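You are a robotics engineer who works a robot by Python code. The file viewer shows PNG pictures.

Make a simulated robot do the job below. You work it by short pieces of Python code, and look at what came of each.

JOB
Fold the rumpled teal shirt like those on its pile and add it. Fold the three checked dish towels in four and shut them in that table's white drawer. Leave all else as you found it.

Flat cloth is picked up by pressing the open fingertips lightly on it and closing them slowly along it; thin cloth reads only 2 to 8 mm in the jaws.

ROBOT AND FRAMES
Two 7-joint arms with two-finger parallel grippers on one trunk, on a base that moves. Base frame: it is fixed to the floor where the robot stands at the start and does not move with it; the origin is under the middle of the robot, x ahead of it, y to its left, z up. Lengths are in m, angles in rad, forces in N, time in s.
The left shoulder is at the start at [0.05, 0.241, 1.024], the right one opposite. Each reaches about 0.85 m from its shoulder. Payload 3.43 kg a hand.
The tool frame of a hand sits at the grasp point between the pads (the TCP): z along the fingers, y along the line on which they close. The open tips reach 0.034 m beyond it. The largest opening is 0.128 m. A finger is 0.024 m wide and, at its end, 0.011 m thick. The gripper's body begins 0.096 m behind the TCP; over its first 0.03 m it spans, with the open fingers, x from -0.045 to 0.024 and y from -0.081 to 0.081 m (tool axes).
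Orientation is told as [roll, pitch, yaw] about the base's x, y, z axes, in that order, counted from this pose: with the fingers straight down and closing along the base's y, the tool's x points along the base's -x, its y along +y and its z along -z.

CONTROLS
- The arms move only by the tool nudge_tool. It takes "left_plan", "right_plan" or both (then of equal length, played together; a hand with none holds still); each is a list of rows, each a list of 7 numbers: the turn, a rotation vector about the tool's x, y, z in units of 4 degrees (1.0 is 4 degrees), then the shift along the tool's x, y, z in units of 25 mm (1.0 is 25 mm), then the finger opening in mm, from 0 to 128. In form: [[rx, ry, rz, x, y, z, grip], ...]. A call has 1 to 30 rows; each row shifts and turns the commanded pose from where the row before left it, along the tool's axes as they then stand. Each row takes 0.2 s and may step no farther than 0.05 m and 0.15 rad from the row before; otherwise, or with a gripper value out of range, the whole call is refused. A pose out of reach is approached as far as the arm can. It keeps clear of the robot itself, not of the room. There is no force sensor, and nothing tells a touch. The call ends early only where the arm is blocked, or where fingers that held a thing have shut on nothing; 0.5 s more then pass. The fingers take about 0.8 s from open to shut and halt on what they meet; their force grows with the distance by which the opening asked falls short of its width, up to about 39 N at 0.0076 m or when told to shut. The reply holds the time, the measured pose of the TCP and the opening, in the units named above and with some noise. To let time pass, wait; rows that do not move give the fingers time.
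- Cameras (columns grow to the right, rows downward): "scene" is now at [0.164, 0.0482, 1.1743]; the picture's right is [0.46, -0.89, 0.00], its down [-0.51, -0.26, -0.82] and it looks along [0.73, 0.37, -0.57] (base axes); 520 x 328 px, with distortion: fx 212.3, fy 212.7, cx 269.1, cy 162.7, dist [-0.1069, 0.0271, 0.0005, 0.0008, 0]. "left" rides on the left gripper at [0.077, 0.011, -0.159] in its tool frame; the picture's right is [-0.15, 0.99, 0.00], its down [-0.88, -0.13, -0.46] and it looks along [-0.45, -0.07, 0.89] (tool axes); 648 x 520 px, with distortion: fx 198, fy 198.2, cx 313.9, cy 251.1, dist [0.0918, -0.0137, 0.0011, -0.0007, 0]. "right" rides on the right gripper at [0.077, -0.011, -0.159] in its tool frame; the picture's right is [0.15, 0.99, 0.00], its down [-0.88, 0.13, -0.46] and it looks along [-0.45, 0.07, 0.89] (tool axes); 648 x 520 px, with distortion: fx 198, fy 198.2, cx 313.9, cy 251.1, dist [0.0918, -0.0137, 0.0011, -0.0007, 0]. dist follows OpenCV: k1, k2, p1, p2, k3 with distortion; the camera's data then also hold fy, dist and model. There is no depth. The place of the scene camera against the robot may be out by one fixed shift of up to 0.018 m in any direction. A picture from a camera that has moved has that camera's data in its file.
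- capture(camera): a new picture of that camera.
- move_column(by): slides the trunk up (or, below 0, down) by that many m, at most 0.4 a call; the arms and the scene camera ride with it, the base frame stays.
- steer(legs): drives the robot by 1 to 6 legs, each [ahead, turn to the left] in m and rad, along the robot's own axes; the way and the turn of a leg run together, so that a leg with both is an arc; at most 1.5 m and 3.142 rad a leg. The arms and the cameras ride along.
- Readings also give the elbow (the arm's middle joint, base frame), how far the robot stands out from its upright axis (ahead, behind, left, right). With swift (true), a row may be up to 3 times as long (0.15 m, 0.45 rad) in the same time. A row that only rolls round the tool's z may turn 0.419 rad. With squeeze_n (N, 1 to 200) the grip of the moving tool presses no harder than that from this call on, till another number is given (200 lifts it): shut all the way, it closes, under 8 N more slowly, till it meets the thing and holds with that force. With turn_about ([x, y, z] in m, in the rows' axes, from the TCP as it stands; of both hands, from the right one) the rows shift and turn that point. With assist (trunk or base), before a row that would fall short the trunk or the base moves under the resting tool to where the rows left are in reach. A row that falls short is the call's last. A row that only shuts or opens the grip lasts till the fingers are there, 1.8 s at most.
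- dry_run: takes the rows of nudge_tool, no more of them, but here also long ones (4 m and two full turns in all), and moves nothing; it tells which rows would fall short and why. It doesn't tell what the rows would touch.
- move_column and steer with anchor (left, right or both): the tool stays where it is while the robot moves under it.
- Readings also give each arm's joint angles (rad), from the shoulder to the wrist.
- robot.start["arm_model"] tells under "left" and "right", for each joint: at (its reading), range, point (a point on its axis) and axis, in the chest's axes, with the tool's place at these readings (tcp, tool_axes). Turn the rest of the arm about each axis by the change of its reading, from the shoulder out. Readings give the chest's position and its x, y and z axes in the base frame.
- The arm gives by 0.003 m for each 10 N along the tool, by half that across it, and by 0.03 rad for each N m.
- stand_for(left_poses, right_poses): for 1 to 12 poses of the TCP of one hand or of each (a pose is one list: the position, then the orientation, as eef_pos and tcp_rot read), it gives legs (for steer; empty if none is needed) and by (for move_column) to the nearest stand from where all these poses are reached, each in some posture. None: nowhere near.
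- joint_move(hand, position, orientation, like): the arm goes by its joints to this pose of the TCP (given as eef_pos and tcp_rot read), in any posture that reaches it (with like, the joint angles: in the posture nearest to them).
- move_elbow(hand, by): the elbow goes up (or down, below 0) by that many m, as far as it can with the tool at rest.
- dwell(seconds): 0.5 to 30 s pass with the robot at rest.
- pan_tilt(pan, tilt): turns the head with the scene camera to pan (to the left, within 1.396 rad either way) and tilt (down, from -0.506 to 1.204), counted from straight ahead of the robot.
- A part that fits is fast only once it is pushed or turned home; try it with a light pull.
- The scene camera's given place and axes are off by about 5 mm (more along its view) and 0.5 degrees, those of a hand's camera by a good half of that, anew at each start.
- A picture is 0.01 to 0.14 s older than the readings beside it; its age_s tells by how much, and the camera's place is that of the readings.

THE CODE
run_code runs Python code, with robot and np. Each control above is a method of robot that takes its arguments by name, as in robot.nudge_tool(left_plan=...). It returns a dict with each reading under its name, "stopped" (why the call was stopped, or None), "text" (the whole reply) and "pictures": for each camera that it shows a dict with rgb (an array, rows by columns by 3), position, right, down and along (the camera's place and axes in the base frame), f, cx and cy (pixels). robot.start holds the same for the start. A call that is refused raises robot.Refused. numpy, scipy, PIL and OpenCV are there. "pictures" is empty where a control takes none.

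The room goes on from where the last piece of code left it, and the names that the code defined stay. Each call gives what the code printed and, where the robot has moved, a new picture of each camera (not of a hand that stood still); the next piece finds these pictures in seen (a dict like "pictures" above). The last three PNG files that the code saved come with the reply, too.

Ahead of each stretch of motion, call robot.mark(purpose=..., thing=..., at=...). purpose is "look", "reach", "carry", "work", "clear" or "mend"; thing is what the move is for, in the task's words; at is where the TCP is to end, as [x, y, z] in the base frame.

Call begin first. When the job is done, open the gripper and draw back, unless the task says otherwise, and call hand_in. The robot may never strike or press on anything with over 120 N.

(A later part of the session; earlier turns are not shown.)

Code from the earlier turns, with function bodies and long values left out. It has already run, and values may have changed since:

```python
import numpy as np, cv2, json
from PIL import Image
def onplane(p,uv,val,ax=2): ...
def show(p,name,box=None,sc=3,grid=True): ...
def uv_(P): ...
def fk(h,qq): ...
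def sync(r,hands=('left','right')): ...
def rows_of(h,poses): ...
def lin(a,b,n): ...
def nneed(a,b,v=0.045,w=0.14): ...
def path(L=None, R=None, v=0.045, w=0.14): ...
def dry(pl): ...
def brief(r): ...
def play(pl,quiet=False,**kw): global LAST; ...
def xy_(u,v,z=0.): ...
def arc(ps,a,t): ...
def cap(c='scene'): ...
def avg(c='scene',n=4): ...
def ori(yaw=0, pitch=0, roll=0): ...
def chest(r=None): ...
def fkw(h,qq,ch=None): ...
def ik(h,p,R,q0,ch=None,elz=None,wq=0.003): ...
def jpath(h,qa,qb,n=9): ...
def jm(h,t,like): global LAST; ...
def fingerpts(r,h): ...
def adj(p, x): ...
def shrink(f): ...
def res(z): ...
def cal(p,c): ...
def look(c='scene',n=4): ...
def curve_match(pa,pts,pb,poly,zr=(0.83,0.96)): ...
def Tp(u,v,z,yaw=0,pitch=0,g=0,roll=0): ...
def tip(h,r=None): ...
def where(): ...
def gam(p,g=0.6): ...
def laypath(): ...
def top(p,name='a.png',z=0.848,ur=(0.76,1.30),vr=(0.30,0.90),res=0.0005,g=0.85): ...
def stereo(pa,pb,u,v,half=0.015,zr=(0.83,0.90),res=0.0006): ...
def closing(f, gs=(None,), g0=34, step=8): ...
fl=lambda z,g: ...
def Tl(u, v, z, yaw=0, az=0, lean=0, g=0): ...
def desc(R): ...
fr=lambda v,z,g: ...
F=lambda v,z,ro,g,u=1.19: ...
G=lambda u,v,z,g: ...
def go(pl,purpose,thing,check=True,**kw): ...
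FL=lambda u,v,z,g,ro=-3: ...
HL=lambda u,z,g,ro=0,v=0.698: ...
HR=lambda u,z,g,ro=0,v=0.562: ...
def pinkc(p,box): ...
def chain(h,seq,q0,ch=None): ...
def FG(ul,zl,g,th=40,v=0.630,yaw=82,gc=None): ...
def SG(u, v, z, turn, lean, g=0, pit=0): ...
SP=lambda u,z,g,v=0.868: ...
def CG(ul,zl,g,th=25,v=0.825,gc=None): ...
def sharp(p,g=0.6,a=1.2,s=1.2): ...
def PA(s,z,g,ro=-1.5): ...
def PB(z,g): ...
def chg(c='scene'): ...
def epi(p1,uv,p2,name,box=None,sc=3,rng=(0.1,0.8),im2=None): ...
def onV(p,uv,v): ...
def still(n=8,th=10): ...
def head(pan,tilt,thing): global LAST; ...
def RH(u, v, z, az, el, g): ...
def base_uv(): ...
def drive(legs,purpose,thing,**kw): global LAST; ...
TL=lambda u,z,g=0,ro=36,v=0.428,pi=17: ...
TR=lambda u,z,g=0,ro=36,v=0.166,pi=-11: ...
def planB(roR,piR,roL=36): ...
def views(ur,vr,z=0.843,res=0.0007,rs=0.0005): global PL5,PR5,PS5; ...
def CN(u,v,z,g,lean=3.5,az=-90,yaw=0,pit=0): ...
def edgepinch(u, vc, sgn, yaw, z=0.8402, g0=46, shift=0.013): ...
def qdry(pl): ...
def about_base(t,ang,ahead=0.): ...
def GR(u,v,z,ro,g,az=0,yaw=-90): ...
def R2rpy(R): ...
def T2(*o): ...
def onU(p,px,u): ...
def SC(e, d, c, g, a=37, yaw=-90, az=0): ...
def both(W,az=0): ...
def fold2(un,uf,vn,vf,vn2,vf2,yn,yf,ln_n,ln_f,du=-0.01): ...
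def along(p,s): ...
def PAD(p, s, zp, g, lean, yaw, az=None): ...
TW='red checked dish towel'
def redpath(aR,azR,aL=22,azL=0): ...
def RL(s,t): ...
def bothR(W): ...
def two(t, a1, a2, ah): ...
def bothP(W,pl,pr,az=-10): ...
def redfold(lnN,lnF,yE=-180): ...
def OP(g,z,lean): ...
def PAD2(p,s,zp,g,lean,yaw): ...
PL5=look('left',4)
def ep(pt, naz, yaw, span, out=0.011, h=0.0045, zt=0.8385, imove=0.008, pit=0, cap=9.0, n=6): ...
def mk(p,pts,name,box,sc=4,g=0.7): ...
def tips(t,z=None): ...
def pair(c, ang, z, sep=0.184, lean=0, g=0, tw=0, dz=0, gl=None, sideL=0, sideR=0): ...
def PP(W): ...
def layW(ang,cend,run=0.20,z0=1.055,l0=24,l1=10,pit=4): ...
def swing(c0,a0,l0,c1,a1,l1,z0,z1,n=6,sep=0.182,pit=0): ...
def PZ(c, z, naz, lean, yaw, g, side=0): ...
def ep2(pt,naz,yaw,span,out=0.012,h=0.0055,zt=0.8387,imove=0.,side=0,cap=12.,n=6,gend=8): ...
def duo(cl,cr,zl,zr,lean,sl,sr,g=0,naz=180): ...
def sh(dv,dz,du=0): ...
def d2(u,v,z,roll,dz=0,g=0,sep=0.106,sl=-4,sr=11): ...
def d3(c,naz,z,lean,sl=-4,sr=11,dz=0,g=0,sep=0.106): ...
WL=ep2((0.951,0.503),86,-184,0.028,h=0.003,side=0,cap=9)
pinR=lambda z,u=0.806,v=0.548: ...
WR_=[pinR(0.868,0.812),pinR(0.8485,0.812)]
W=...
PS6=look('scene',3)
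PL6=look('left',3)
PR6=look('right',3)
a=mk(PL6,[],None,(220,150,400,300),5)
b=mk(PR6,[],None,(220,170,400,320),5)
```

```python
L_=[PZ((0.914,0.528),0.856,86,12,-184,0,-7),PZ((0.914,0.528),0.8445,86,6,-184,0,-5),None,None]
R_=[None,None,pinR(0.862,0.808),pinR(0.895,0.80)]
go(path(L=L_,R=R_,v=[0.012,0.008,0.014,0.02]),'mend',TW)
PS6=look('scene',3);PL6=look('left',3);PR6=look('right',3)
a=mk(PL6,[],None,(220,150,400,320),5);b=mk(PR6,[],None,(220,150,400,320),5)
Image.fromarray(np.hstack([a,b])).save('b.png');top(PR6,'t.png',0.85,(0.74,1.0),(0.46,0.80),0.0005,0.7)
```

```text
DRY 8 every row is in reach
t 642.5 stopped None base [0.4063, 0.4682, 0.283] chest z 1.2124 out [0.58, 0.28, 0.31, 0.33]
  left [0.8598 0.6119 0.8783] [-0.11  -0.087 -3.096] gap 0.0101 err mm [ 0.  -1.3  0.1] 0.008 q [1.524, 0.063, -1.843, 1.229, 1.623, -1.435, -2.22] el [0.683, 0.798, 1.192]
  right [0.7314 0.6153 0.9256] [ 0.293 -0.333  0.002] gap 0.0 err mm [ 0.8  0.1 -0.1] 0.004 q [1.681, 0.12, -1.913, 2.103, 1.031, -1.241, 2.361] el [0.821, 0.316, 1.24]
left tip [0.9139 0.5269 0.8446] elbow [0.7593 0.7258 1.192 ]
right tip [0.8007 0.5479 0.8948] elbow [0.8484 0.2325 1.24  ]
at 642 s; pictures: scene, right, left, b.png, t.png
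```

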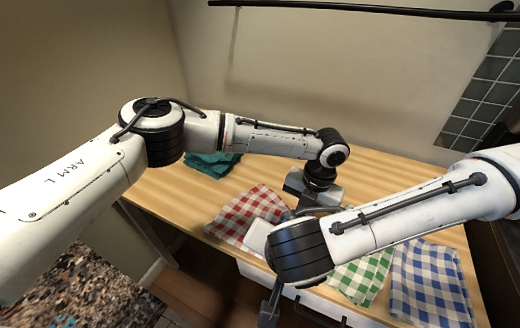

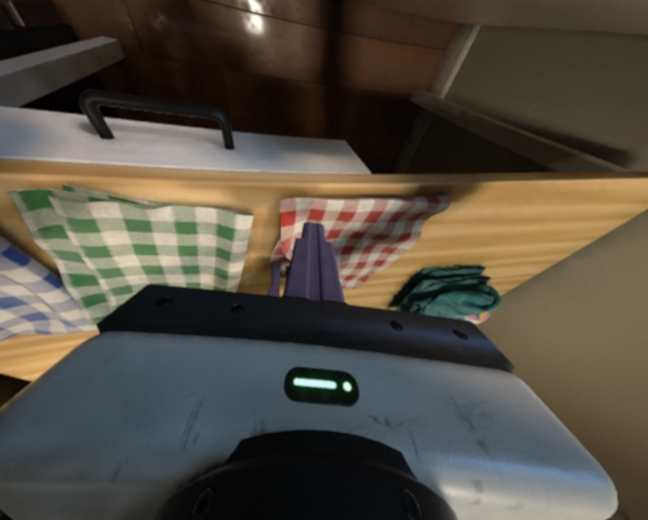

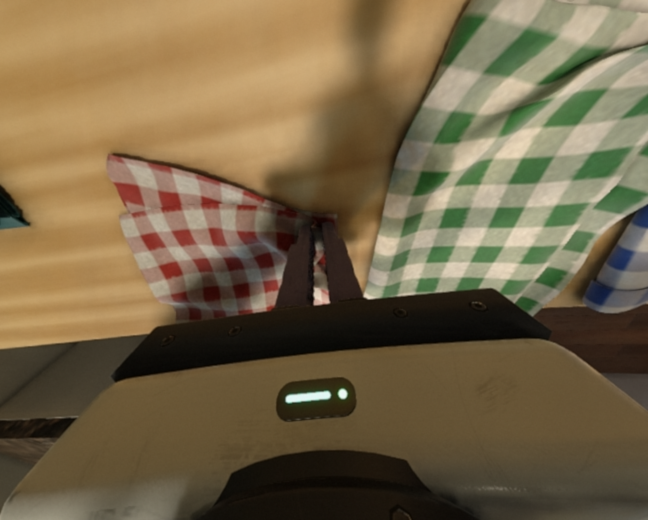

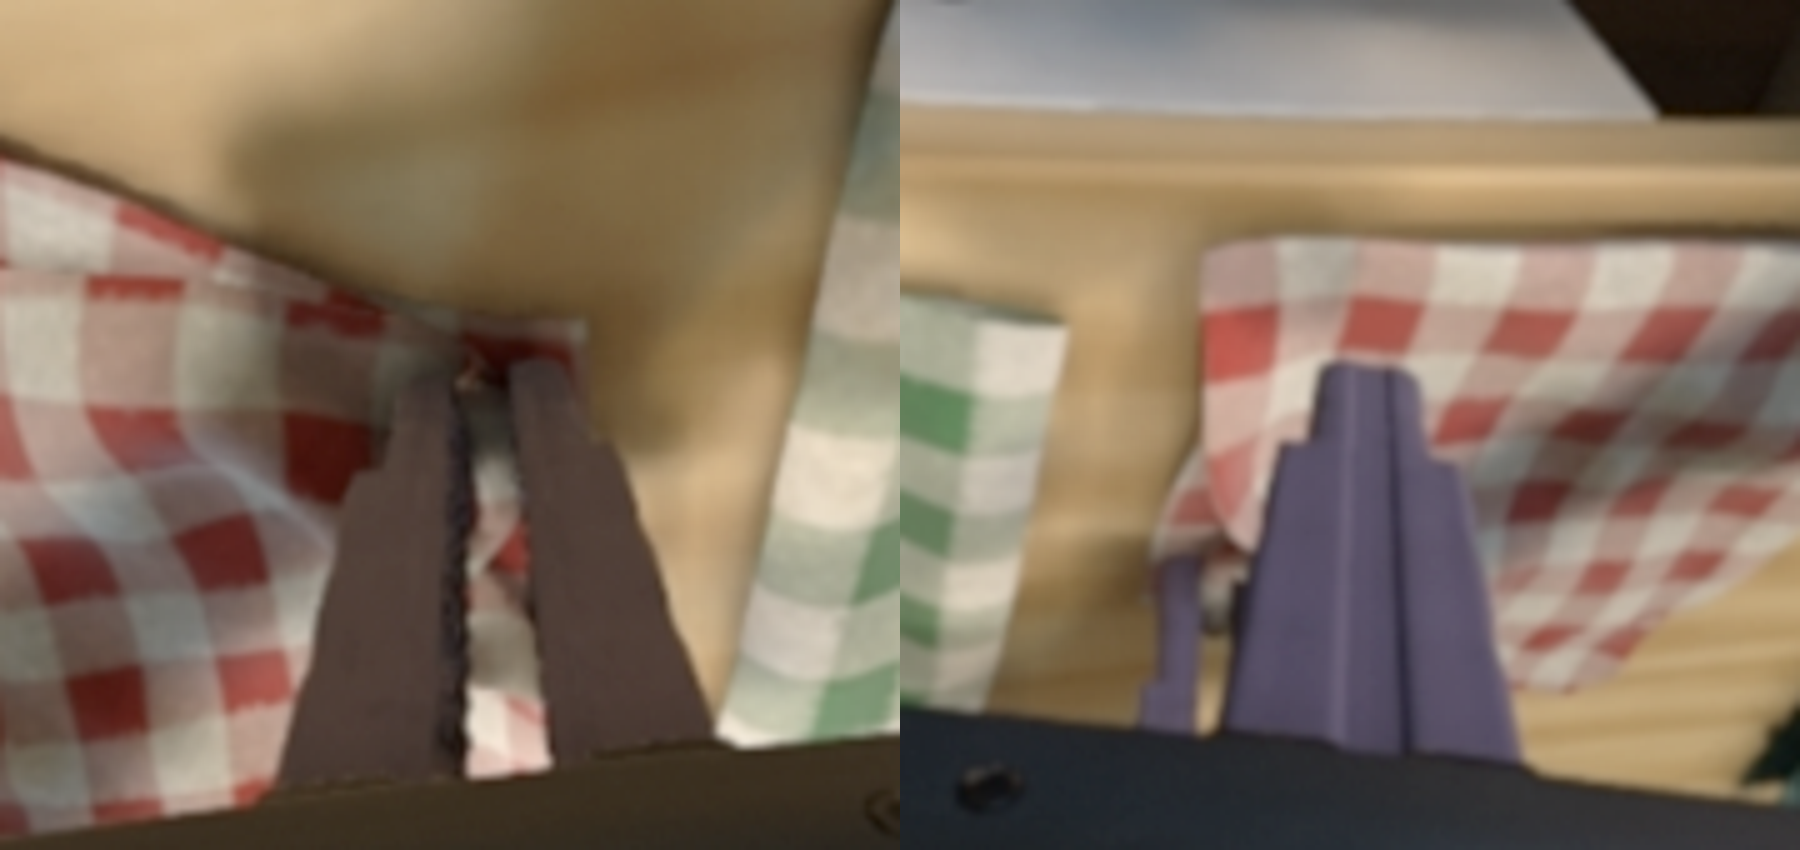

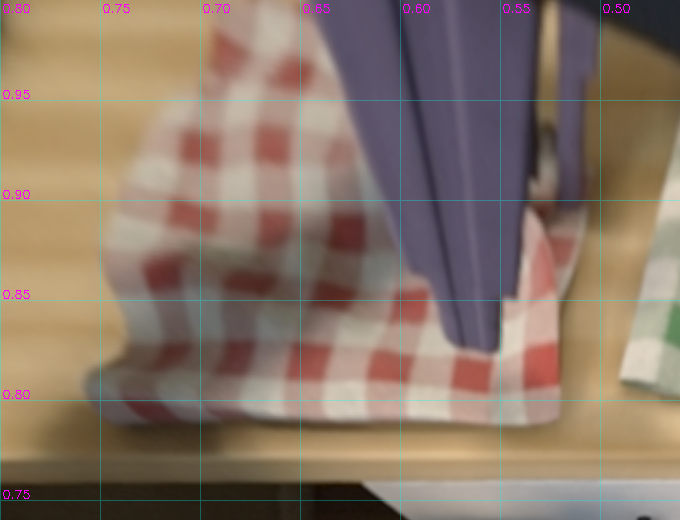

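```python
sR=lambda u,z:PZ((u,0.544),z,90,12,0,0,24)
L_=[PZ((0.914,0.528),0.843,86,6,-184,0,-5),None,None,None,None]
R_=[sR(0.825,0.885),sR(0.838,0.862),sR(0.838,0.8492),sR(0.80,0.8492),None]
go(path(L=L_[:4],R=R_[:4],v=[0.02,0.02,0.008,0.008]),'mend',TW)
PS6=look('scene',3);PL6=look('left',3);PR6=look('right',3)
a=mk(PL6,[],None,(220,150,400,320),5);b=mk(PR6,[],None,(220,150,400,320),5)
Image.fromarray(np.hstack([a,b])).save('b.png');top(PR6,'t.png',0.85,(0.74,1.0),(0.46,0.80),0.0005,0.7)
```

```text
DRY 11 every row is in reach
t 645.0 stopped None base [0.4063, 0.4682, 0.283] chest z 1.2087 out [0.58, 0.28, 0.31, 0.3]
  left [0.8598 0.6117 0.8782] [-0.11  -0.087 -3.096] gap 0.0101 err mm [ 0.  -1.5  1.5] 0.008 q [1.529, 0.065, -1.84, 1.232, 1.627, -1.442, -2.218] el [0.683, 0.798, 1.191]
  right [0.7309 0.614  0.8799] [ 0.234 -0.416  0.007] gap 0.0 err mm [2.3 0.7 0.3] 0.009 q [1.606, 0.017, -2.009, 2.039, 0.918, -1.309, 2.435] el [0.814, 0.347, 1.211]
left tip [0.9138 0.5267 0.8445] elbow [0.7593 0.7258 1.191 ]
right tip [0.8026 0.5446 0.8496] elbow [0.8446 0.264  1.211 ]
at 645 s; pictures: scene, right, b.png, t.png
```

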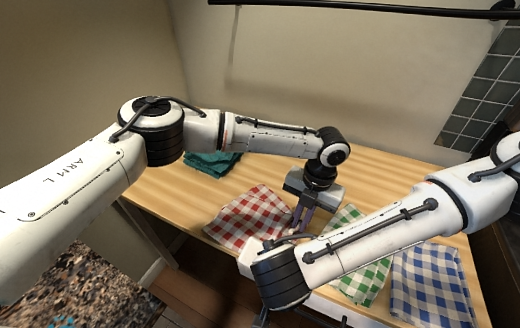

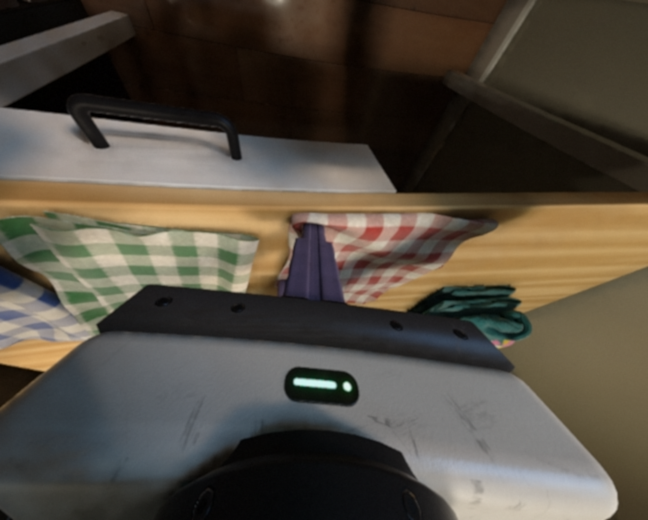

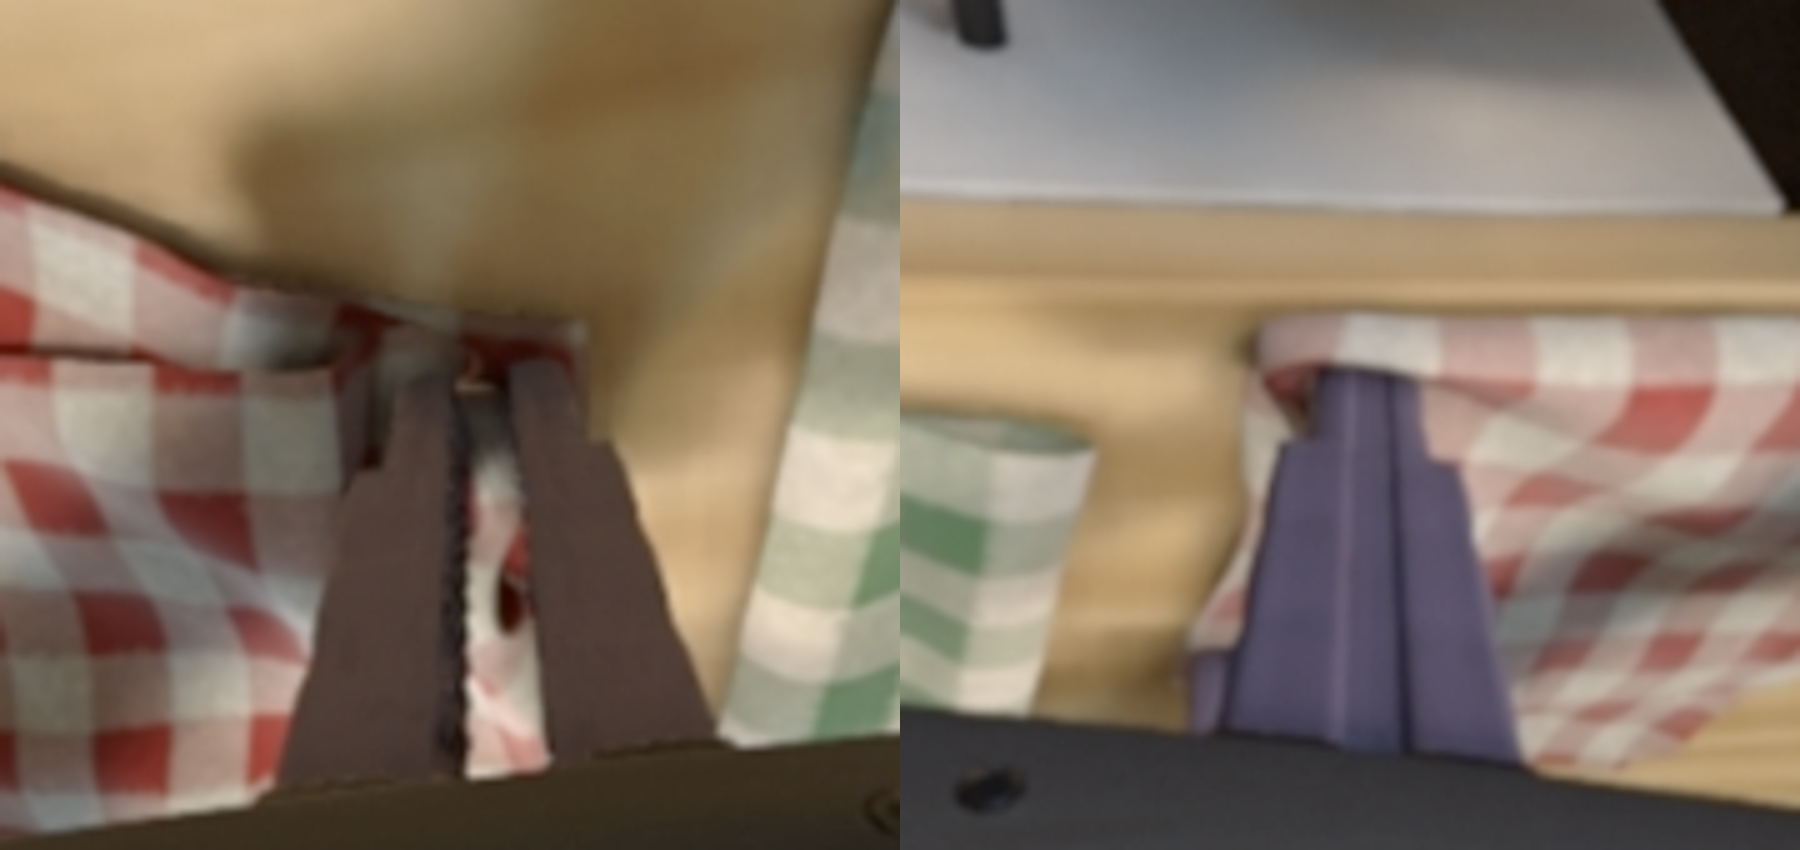

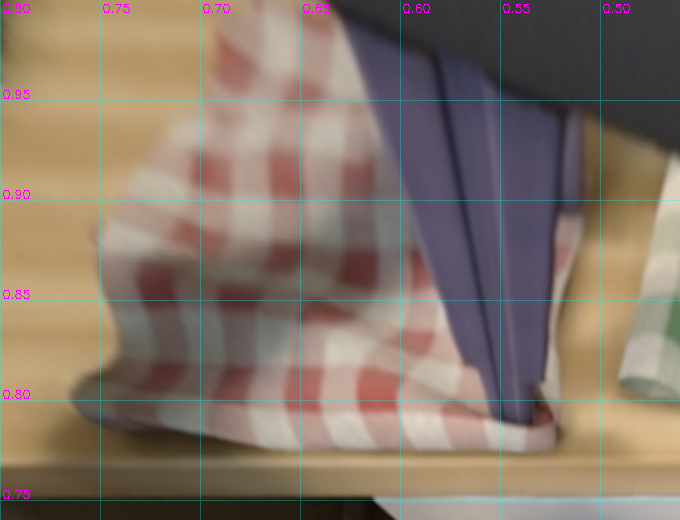

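```python
R_=[sR(0.774,0.8492),sR(0.770,0.856),PZ((0.785,0.535),0.895,90,12,0,0,20)]
pl=path(R=R_,v=[0.008,0.008,0.02])
print(qdry(pl))
go(pl,'mend',TW)
PS6=look('scene',3);PL6=look('left',3);PR6=look('right',3)
a=mk(PL6,[],None,(220,150,400,320),5);b=mk(PR6,[],None,(220,150,400,320),5)
Image.fromarray(np.hstack([a,b])).save('b.png');top(PR6,'t.png',0.85,(0.74,1.0),(0.46,0.80),0.0005,0.7)
```

```text
every row is in reach
DRY 8 every row is in reach
t 647.2 stopped None base [0.4063, 0.4682, 0.283] chest z 1.2092 out [0.58, 0.28, 0.31, 0.32]
  left [0.8594 0.6117 0.8782] [-0.11  -0.089 -3.096] gap 0.0101 err mm [-0.4 -1.5  1.5] 0.008 q [1.529, 0.065, -1.841, 1.232, 1.627, -1.442, -2.218] el [0.683, 0.798, 1.191]
  right [0.7179 0.6035 0.9264] [ 0.222 -0.34   0.024] gap 0.0 err mm [1.1 0.6 0.1] 0.001 q [1.679, 0.091, -1.881, 2.122, 1.091, -1.328, 2.358] el [0.819, 0.325, 1.237]
left tip [0.9134 0.5267 0.8445] elbow [0.7593 0.7258 1.191 ]
right tip [0.7862 0.5354 0.8951] elbow [0.8474 0.2416 1.237 ]
at 647 s; pictures: scene, right, b.png, t.png
```

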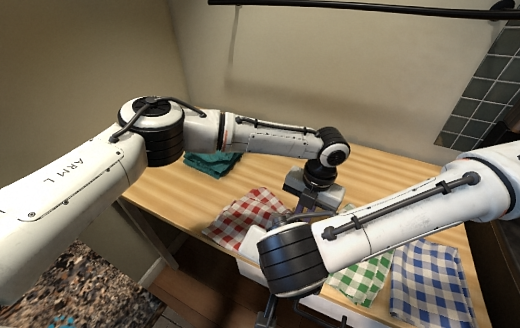

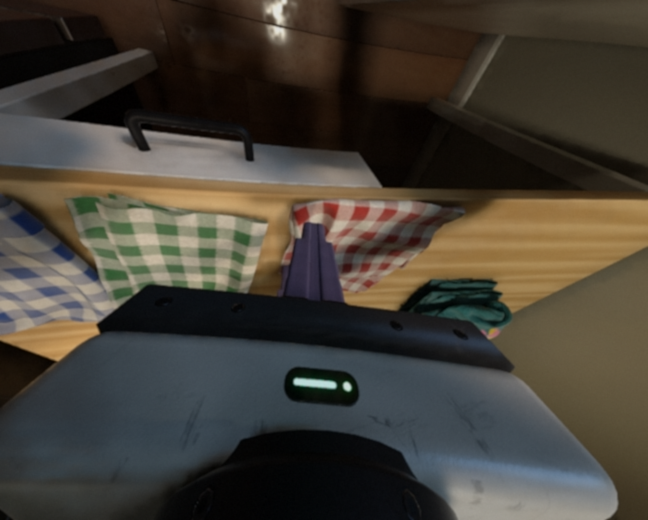

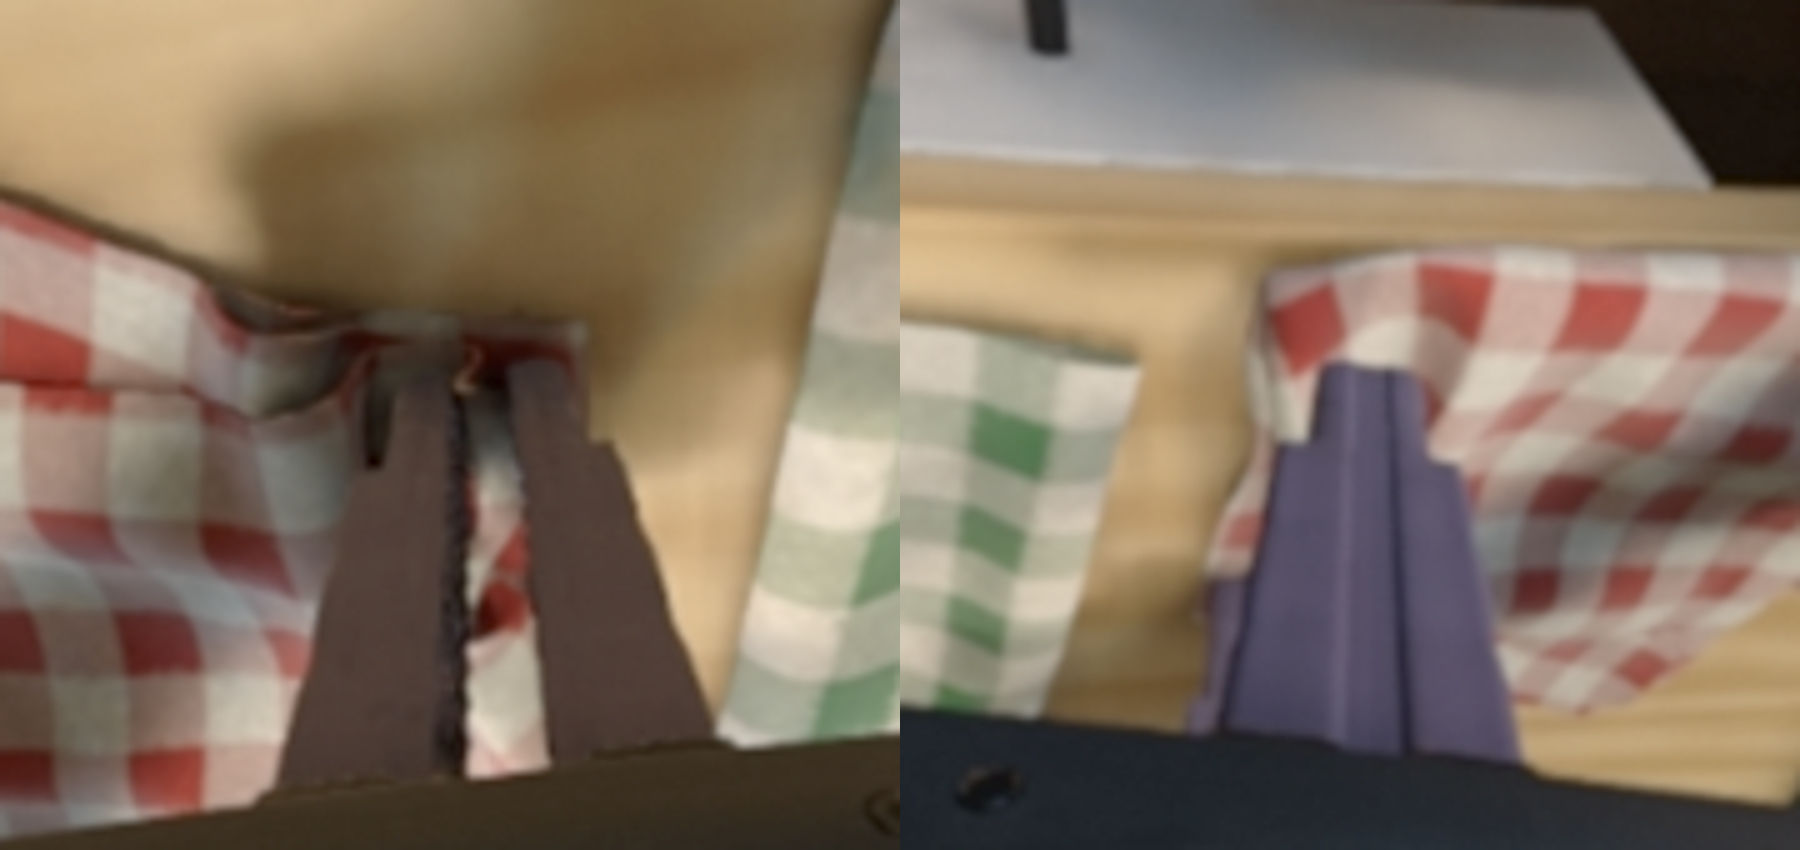

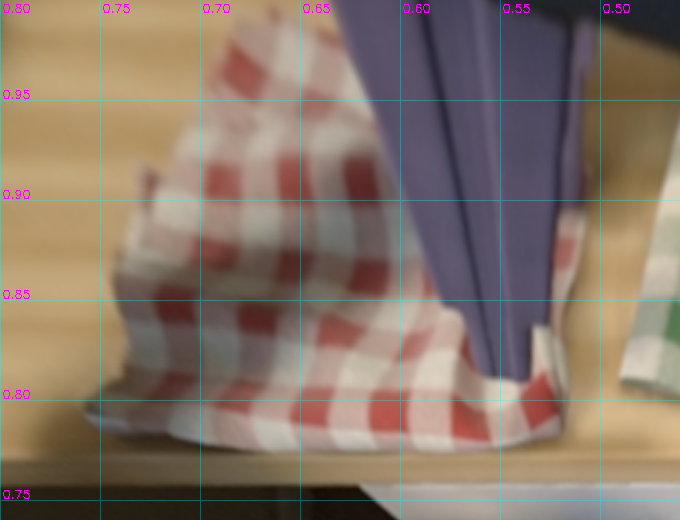

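```python
L_=[PZ((0.914,0.526),0.851,86,10,-184,24,-5),PZ((0.916,0.515),0.885,86,12,-184,26,-3),PZ((0.93,0.55),0.95,90,2,-180,40,4)]
R_=[PZ((0.80,0.51),0.905,90,12,10,5,20),PZ((0.82,0.46),0.92,90,10,30,15,16),PZ((0.85,0.39),0.935,90,4,60,22,12)]
go(path(L=L_,R=R_,v=[0.015,0.03,0.04]),'clear',TW)
views((0.74,1.06),(0.46,0.84),z=0.85,res=0.0005,rs=0.0005)
show(sharp(PL5,0.7,0.6),'l.png',(200,160,400,320),6)
```

```text
DRY 10 every row is in reach
t 649.7 stopped None base [0.4063, 0.4682, 0.283] chest z 1.2077 out [0.58, 0.28, 0.36, 0.51]
  left [0.8685 0.6373 0.9834] [-0.033  0.068 -3.04 ] gap 0.0403 err mm [ 0.3 -1.4 -0.5] 0.005 q [1.705, 0.265, -1.717, 1.489, 1.634, -1.466, -2.105] el [0.658, 0.855, 1.246]
  right [0.8051 0.464  0.9676] [ 0.04  -0.274  1.136] gap 0.022 err mm [ 1.  -0.2 -0.1] 0.006 q [1.997, 0.745, -2.094, 2.213, 1.576, -0.956, 0.56] el [0.788, 0.12, 1.298]
left tip [0.9301 0.5485 0.9495] elbow [0.7401 0.785  1.246 ]
right tip [0.8509 0.3899 0.9349] elbow [0.796  0.0407 1.298 ]
at 650 s; pictures: scene, right, left, t.png, a.png, l.png
```

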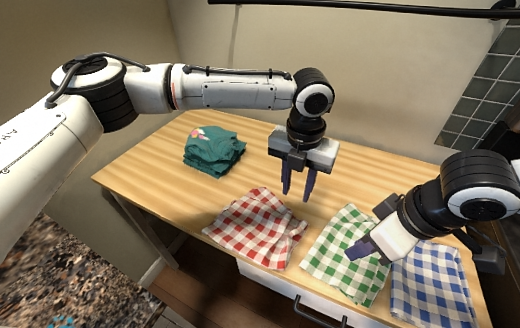

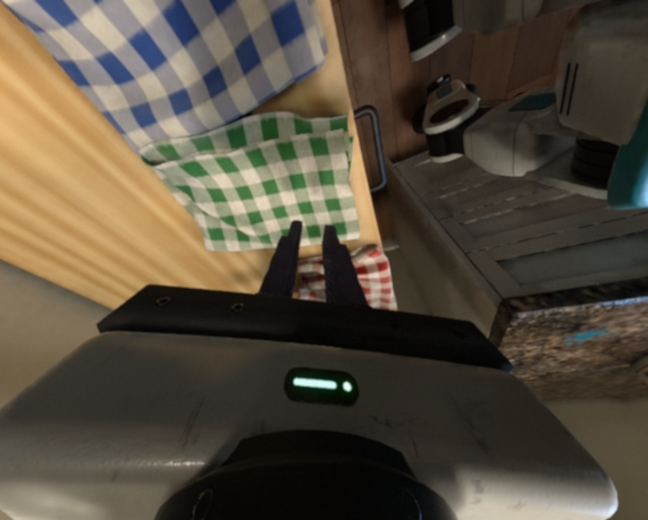

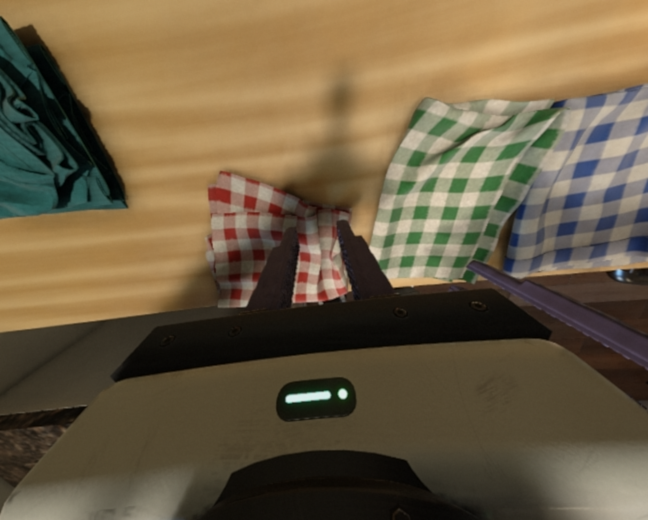

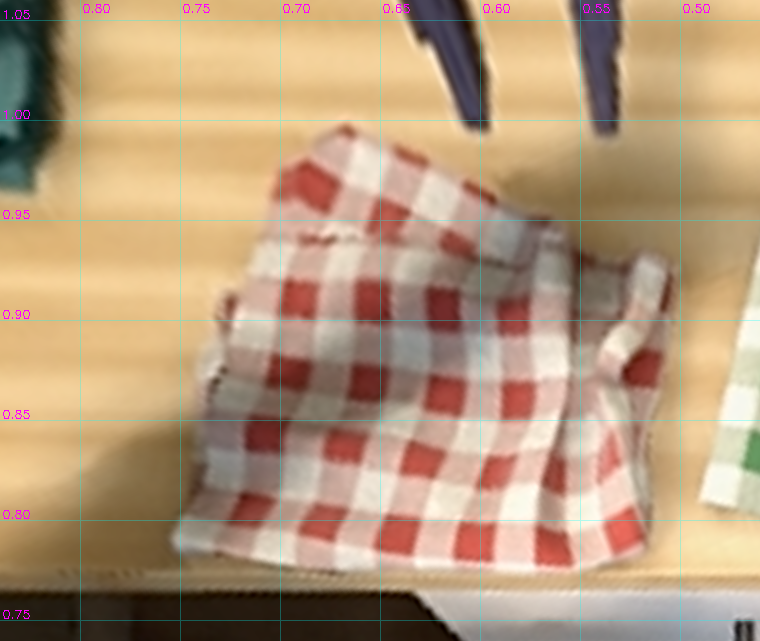

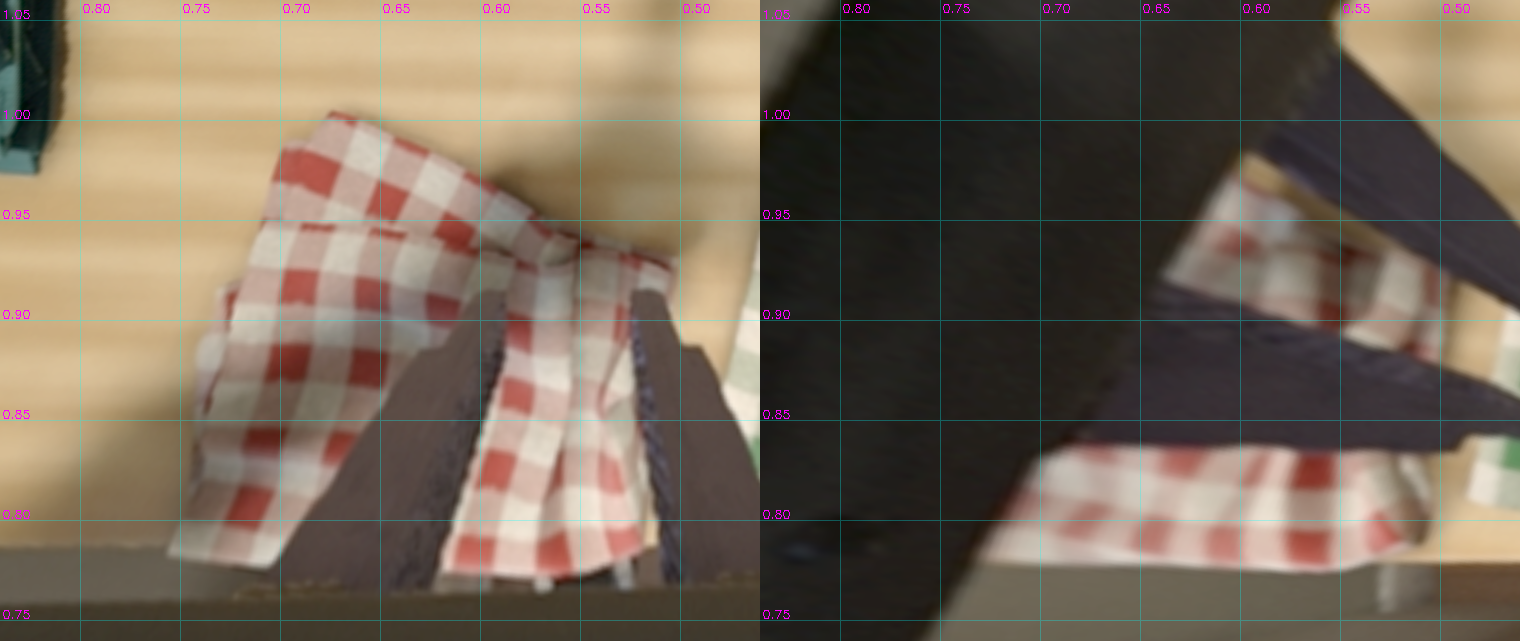

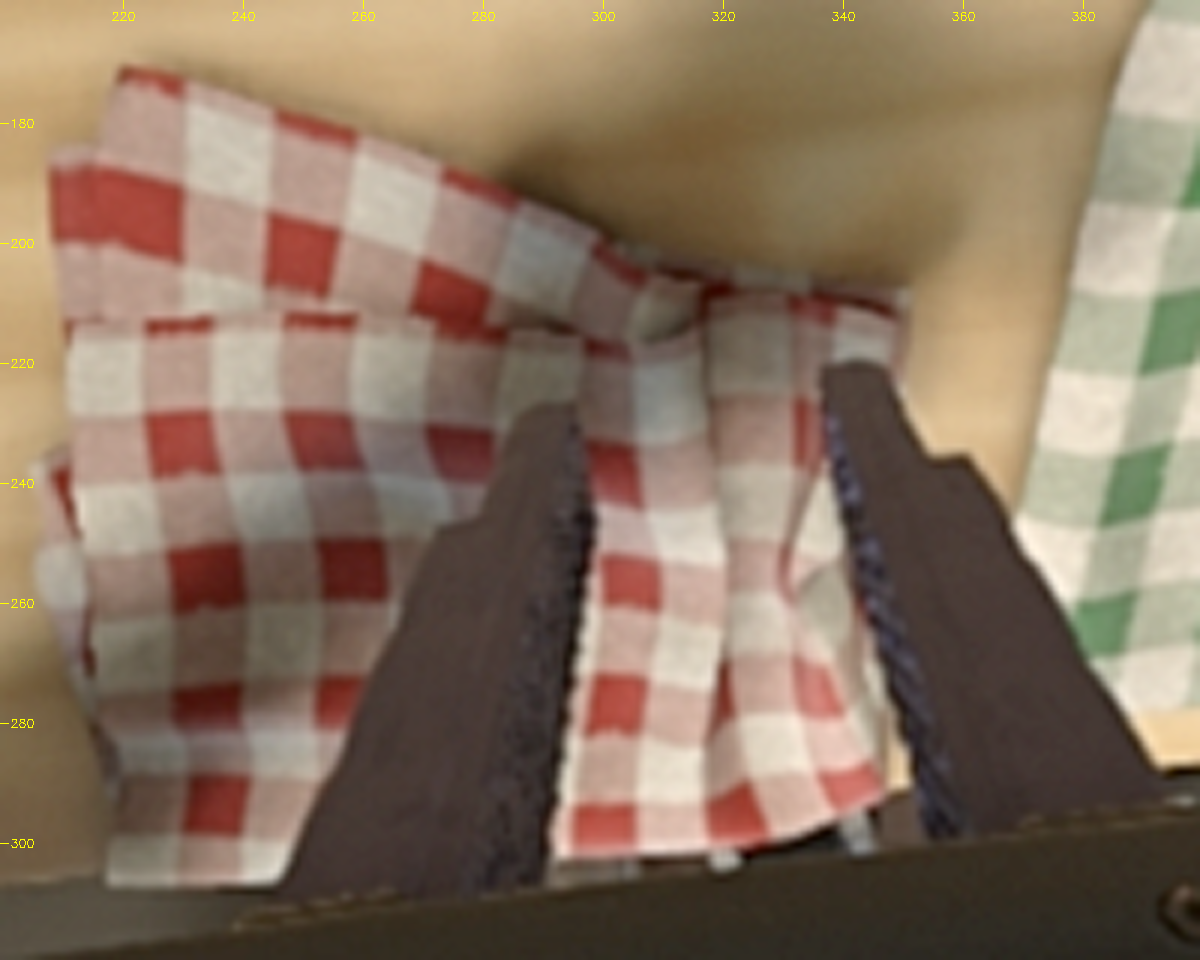

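```python
drive([[-0.162,-0.183]],'reach','white drawer')
head(0.0,1.0,'white drawer')
PS6=look('scene',4);PR6=look('right',3);PL6=look('left',3)
show(gam(PS6,0.8),'s.png',None,3)
```

```text
None [ 0.289   0.4067 -0.004 ]
left tip [0.7862 0.4444 0.9499] elbow [0.6421 0.7104 1.249 ]
right tip [0.68   0.3028 0.9352] elbow [ 0.5628 -0.0303  1.299 ]
at 653 s; pictures: scene, right, left, s.png
```

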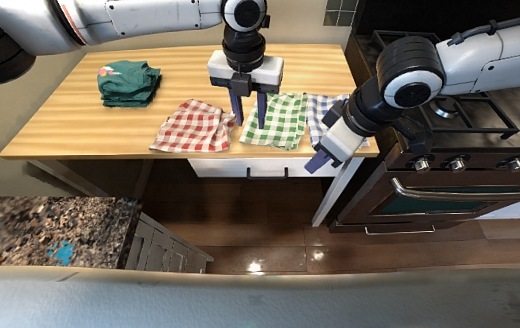

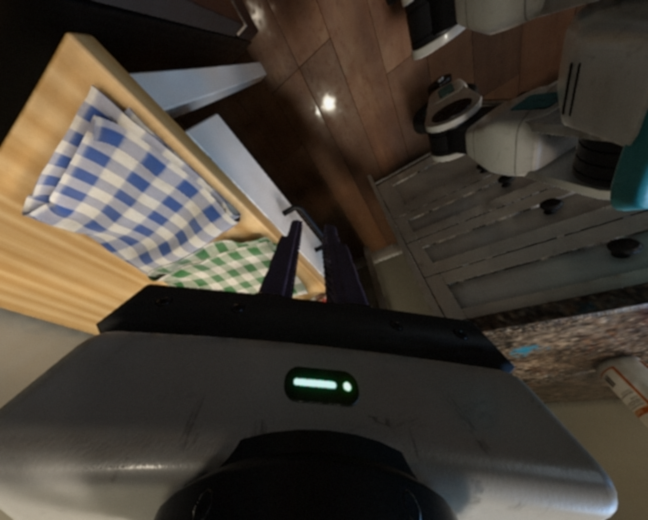

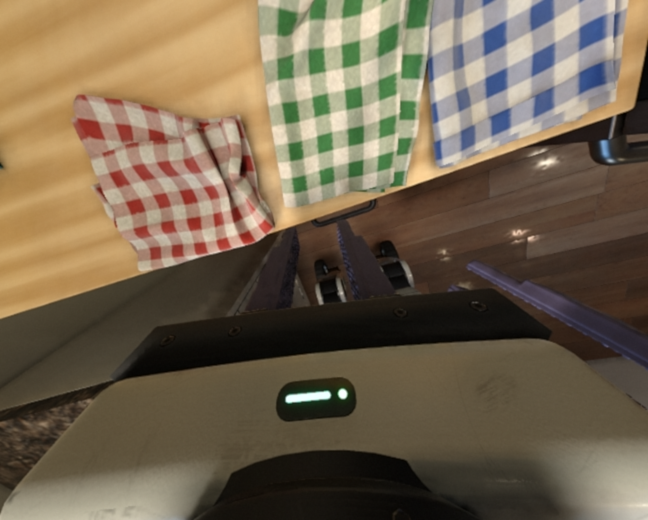

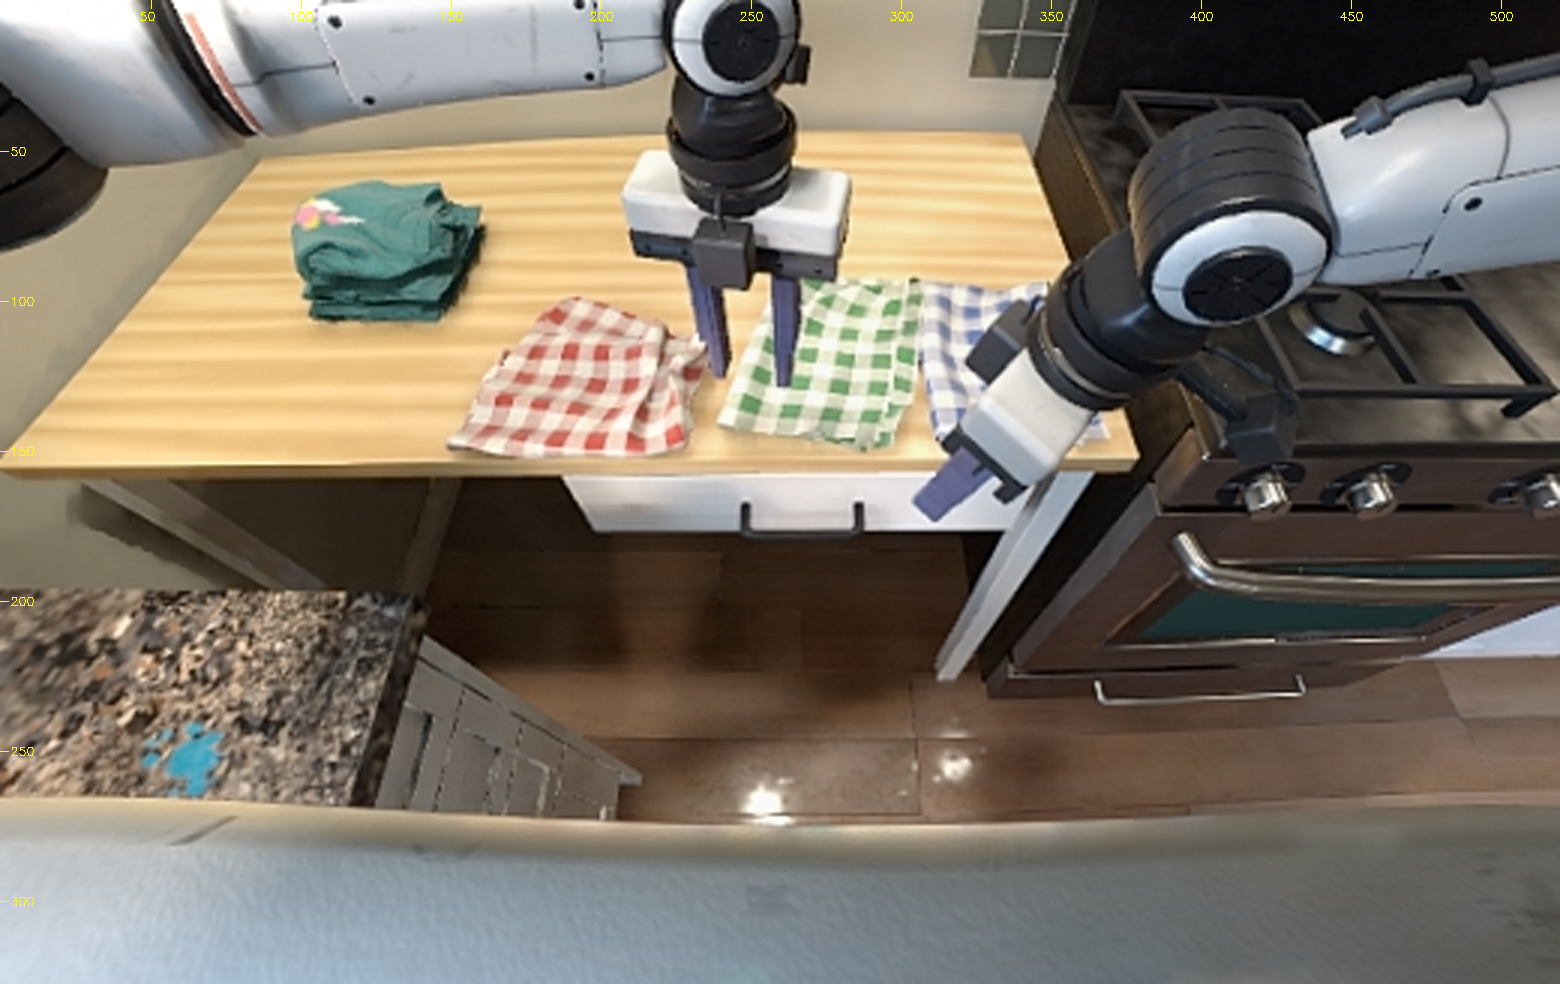

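```python
show(sharp(PS6,0.8,0.6),'s.png',(180,145,350,195),9)
show(sharp(PR6,0.6,0.6),'r.png',(180,100,350,290),6)
show(sharp(PL6,0.5,0.6),'l.png',(290,180,400,245),10)
```

```text
at 653 s; pictures: s.png, r.png, l.png
```

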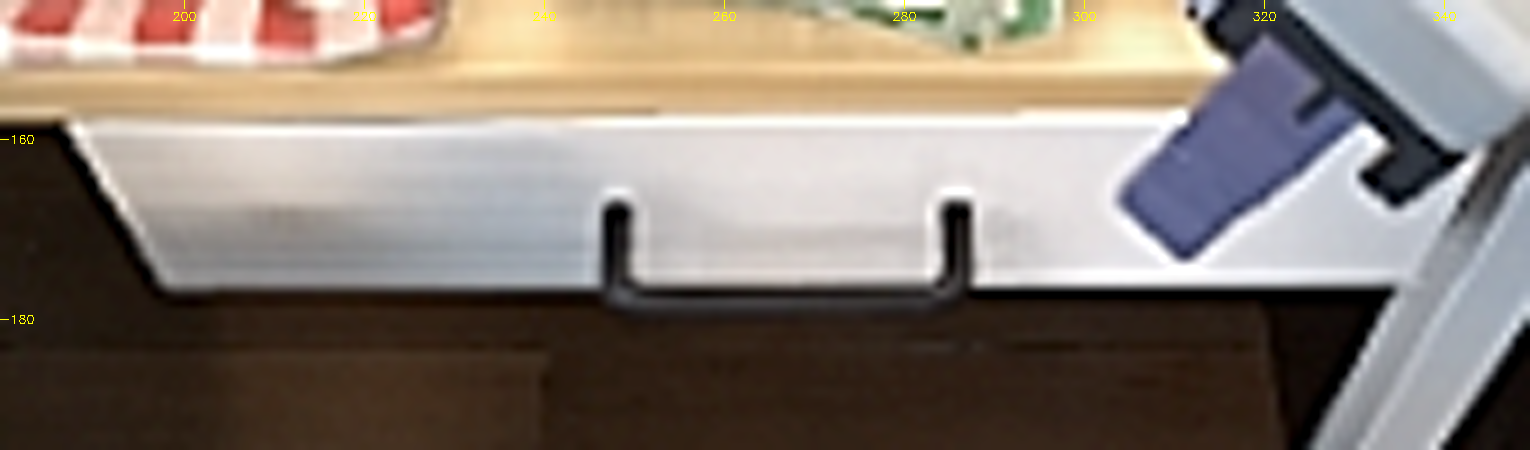

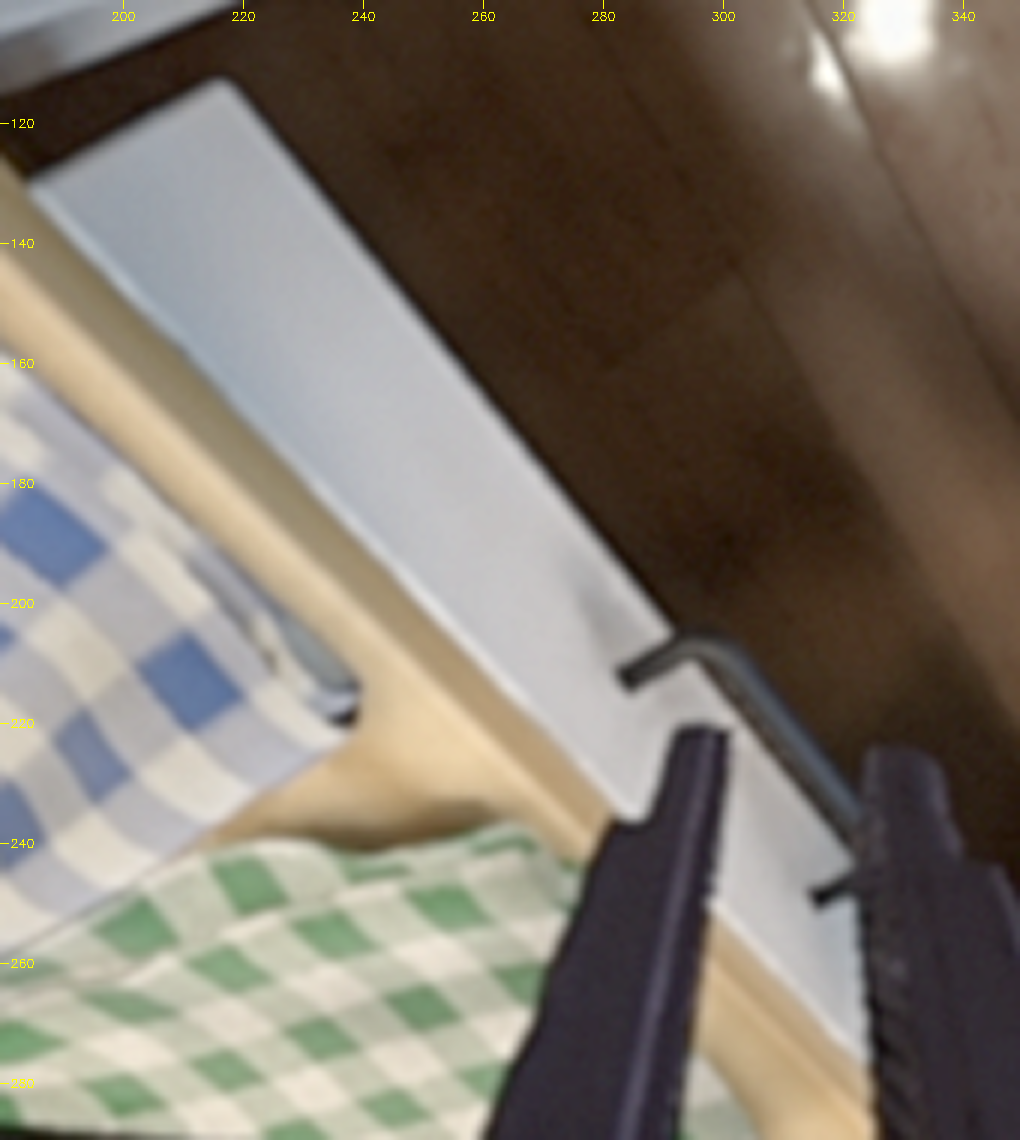

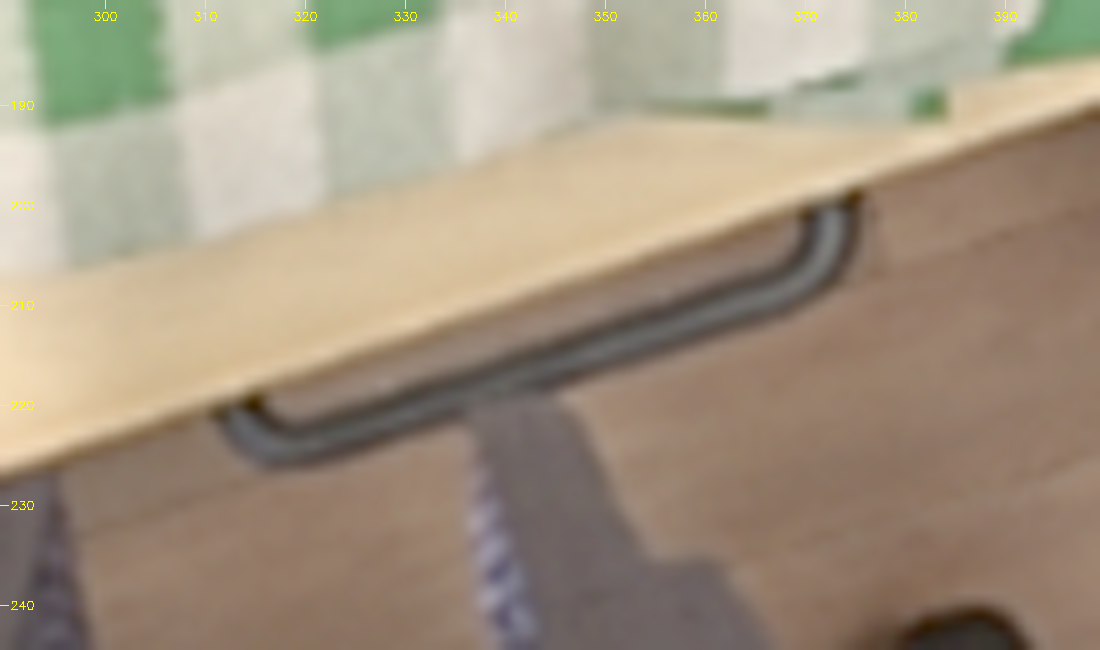

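```python
print('right corner');T2((PS6,(285,177)),(PR6,(296,207.5)),(PL6,(371,207)))
print('left corner');T2((PS6,(249,177)),(PL6,(316,224)))
print('right post');T2((PS6,(286,167.5)),(PR6,(283.5,213)))
print('left post');T2((PS6,(248,167.5)),(PR6,(315.5,249.5)))
for U in (0.785,0.795):
    print(U,[uv_(onU(p,px,U))[0].round(3) for p,px in ((PR6,(216.5,112.5)),(PR6,(184,130)),(PS6,(198,177)),(PS6,(187,158)),(PS6,(335,176.5)))])
print([uv_(onplane(PS6,px,0.8395))[0].round(4) for px in ((200,152.6),(260,152.2),(310,151.8))])
print([uv_(onplane(PL6,px,0.8395))[0].round(4) for px in ((290,226.5),(340,211),(399,190))])
```

```text
right corner
[0.7457 0.3529 0.7478] [array([ 0.2, -1. ]), array([ 2.7, -0.7]), array([ 0.5, -1.4])]
left corner
[0.7445 0.4664 0.7447] [array([-0.1, -0. ]), array([ 0.2, -0.1])]
right post
[0.7803 0.349  0.7442] [array([-0.1, -0.5]), array([ 0.4, -0.6])]
left post
[0.7803 0.4711 0.7434] [array([-0. , -0.2]), array([ 0.1, -0.2])]
0.785 [array([0.798, 0.087, 0.682]), array([0.798, 0.087, 0.8  ]), array([0.847, 0.576, 0.67 ]), array([0.847, 0.575, 0.793]), array([0.798, 0.09 , 0.669])]
0.795 [array([0.807, 0.084, 0.658]), array([0.807, 0.084, 0.783]), array([0.857, 0.583, 0.651]), array([0.857, 0.581, 0.778]), array([0.807, 0.083, 0.65 ])]
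[array([0.7726, 0.5995, 0.8395]), array([0.7723, 0.4278, 0.8395]), array([0.7728, 0.2868, 0.8395])]
[array([0.7779, 0.4959, 0.8395]), array([0.7765, 0.4141, 0.8395]), array([0.778 , 0.3275, 0.8395])]
at 653 s; pictures: none, as the robot has not moved
```

```python
def HD(u,roll,g,side=18,back=0.,v=0.403,z=0.7455,dep=0.017):
    # bar centre at (u,v,z); tip 'dep' beyond the bar; 'back' = drawn back along the fingers
    t=PZ((u,v),z,180,-roll,90,g,side);R=t[1]
    return (t[0]+R[:,2]*(dep-back),R,g)
Lh=[PZ((0.84,0.53),0.955,90,6,-180,38,8),PZ((0.90,0.545),0.95,90,10,-180,40,10)]
Rh=[HD(0.7445,14,26,16,back=0.14,v=0.385),HD(0.7445,18,27,18,back=0.055)]
pull=[HD(0.7445,18,27),HD(0.7445,18,0)]+[HD(0.7445-d,max(3,18-d*70),0,18) for d in (0.05,0.10,0.15,0.20,0.24,0.27,0.30)]
print(qdry(path(L=Lh+[None]*len(pull),R=Rh+pull,v=0.06)))
go(path(L=Lh,R=Rh,v=0.04),'reach','white drawer')
PR6=look('right',3)
bar=[[xy_(0.7445,0.353,0.7455),xy_(0.7445,0.467,0.7455),xy_(0.7805,0.471,0.7445),xy_(0.7805,0.349,0.7445)]]
mk(PR6,bar+tips(pull[0]),'b.png',(230,130,410,310),6);
```

```text
right hand would fall short: row 17 (row 17: the arm would meet the robot's body; short by 0.03 m and 0.0 rad; no clear posture reaches the last pose from here; it does with the base -0.1 m ahead and 0.0 to the left; it does with the tool turned by [-0.035, 0.244, 0.087] rad about the base axes; with assist the robot looks for a place from which the rows are in reach)
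DRY 9 every row is in reach
t 655.0 stopped None base [0.2465, 0.4334, 0.096] chest z 1.2083 out [0.67, 0.28, 0.37, 0.41]
  left [0.8354 0.6257 0.9824] [-0.176  0.171 -3.07 ] gap 0.0403 err mm [-0.4 -0.1 -0.6] 0.002 q [1.705, 0.264, -1.805, 1.143, 1.527, -1.466, -2.274] el [0.568, 0.771, 1.245]
  right [0.6814 0.4509 0.8106] [-0.328 -0.298  1.771] gap 0.0281 err mm [-0.3 -0.2 -0. ] 0.001 q [1.571, 0.396, -2.203, 1.887, 0.878, -0.696, 0.258] el [0.622, 0.125, 1.196]
left tip [0.8996 0.545  0.9494] elbow [0.6421 0.7104 1.245 ]
right tip [0.733  0.3911 0.7798] elbow [0.6314 0.0623 1.196 ]
at 655 s; pictures: scene, right, left, b.png
```

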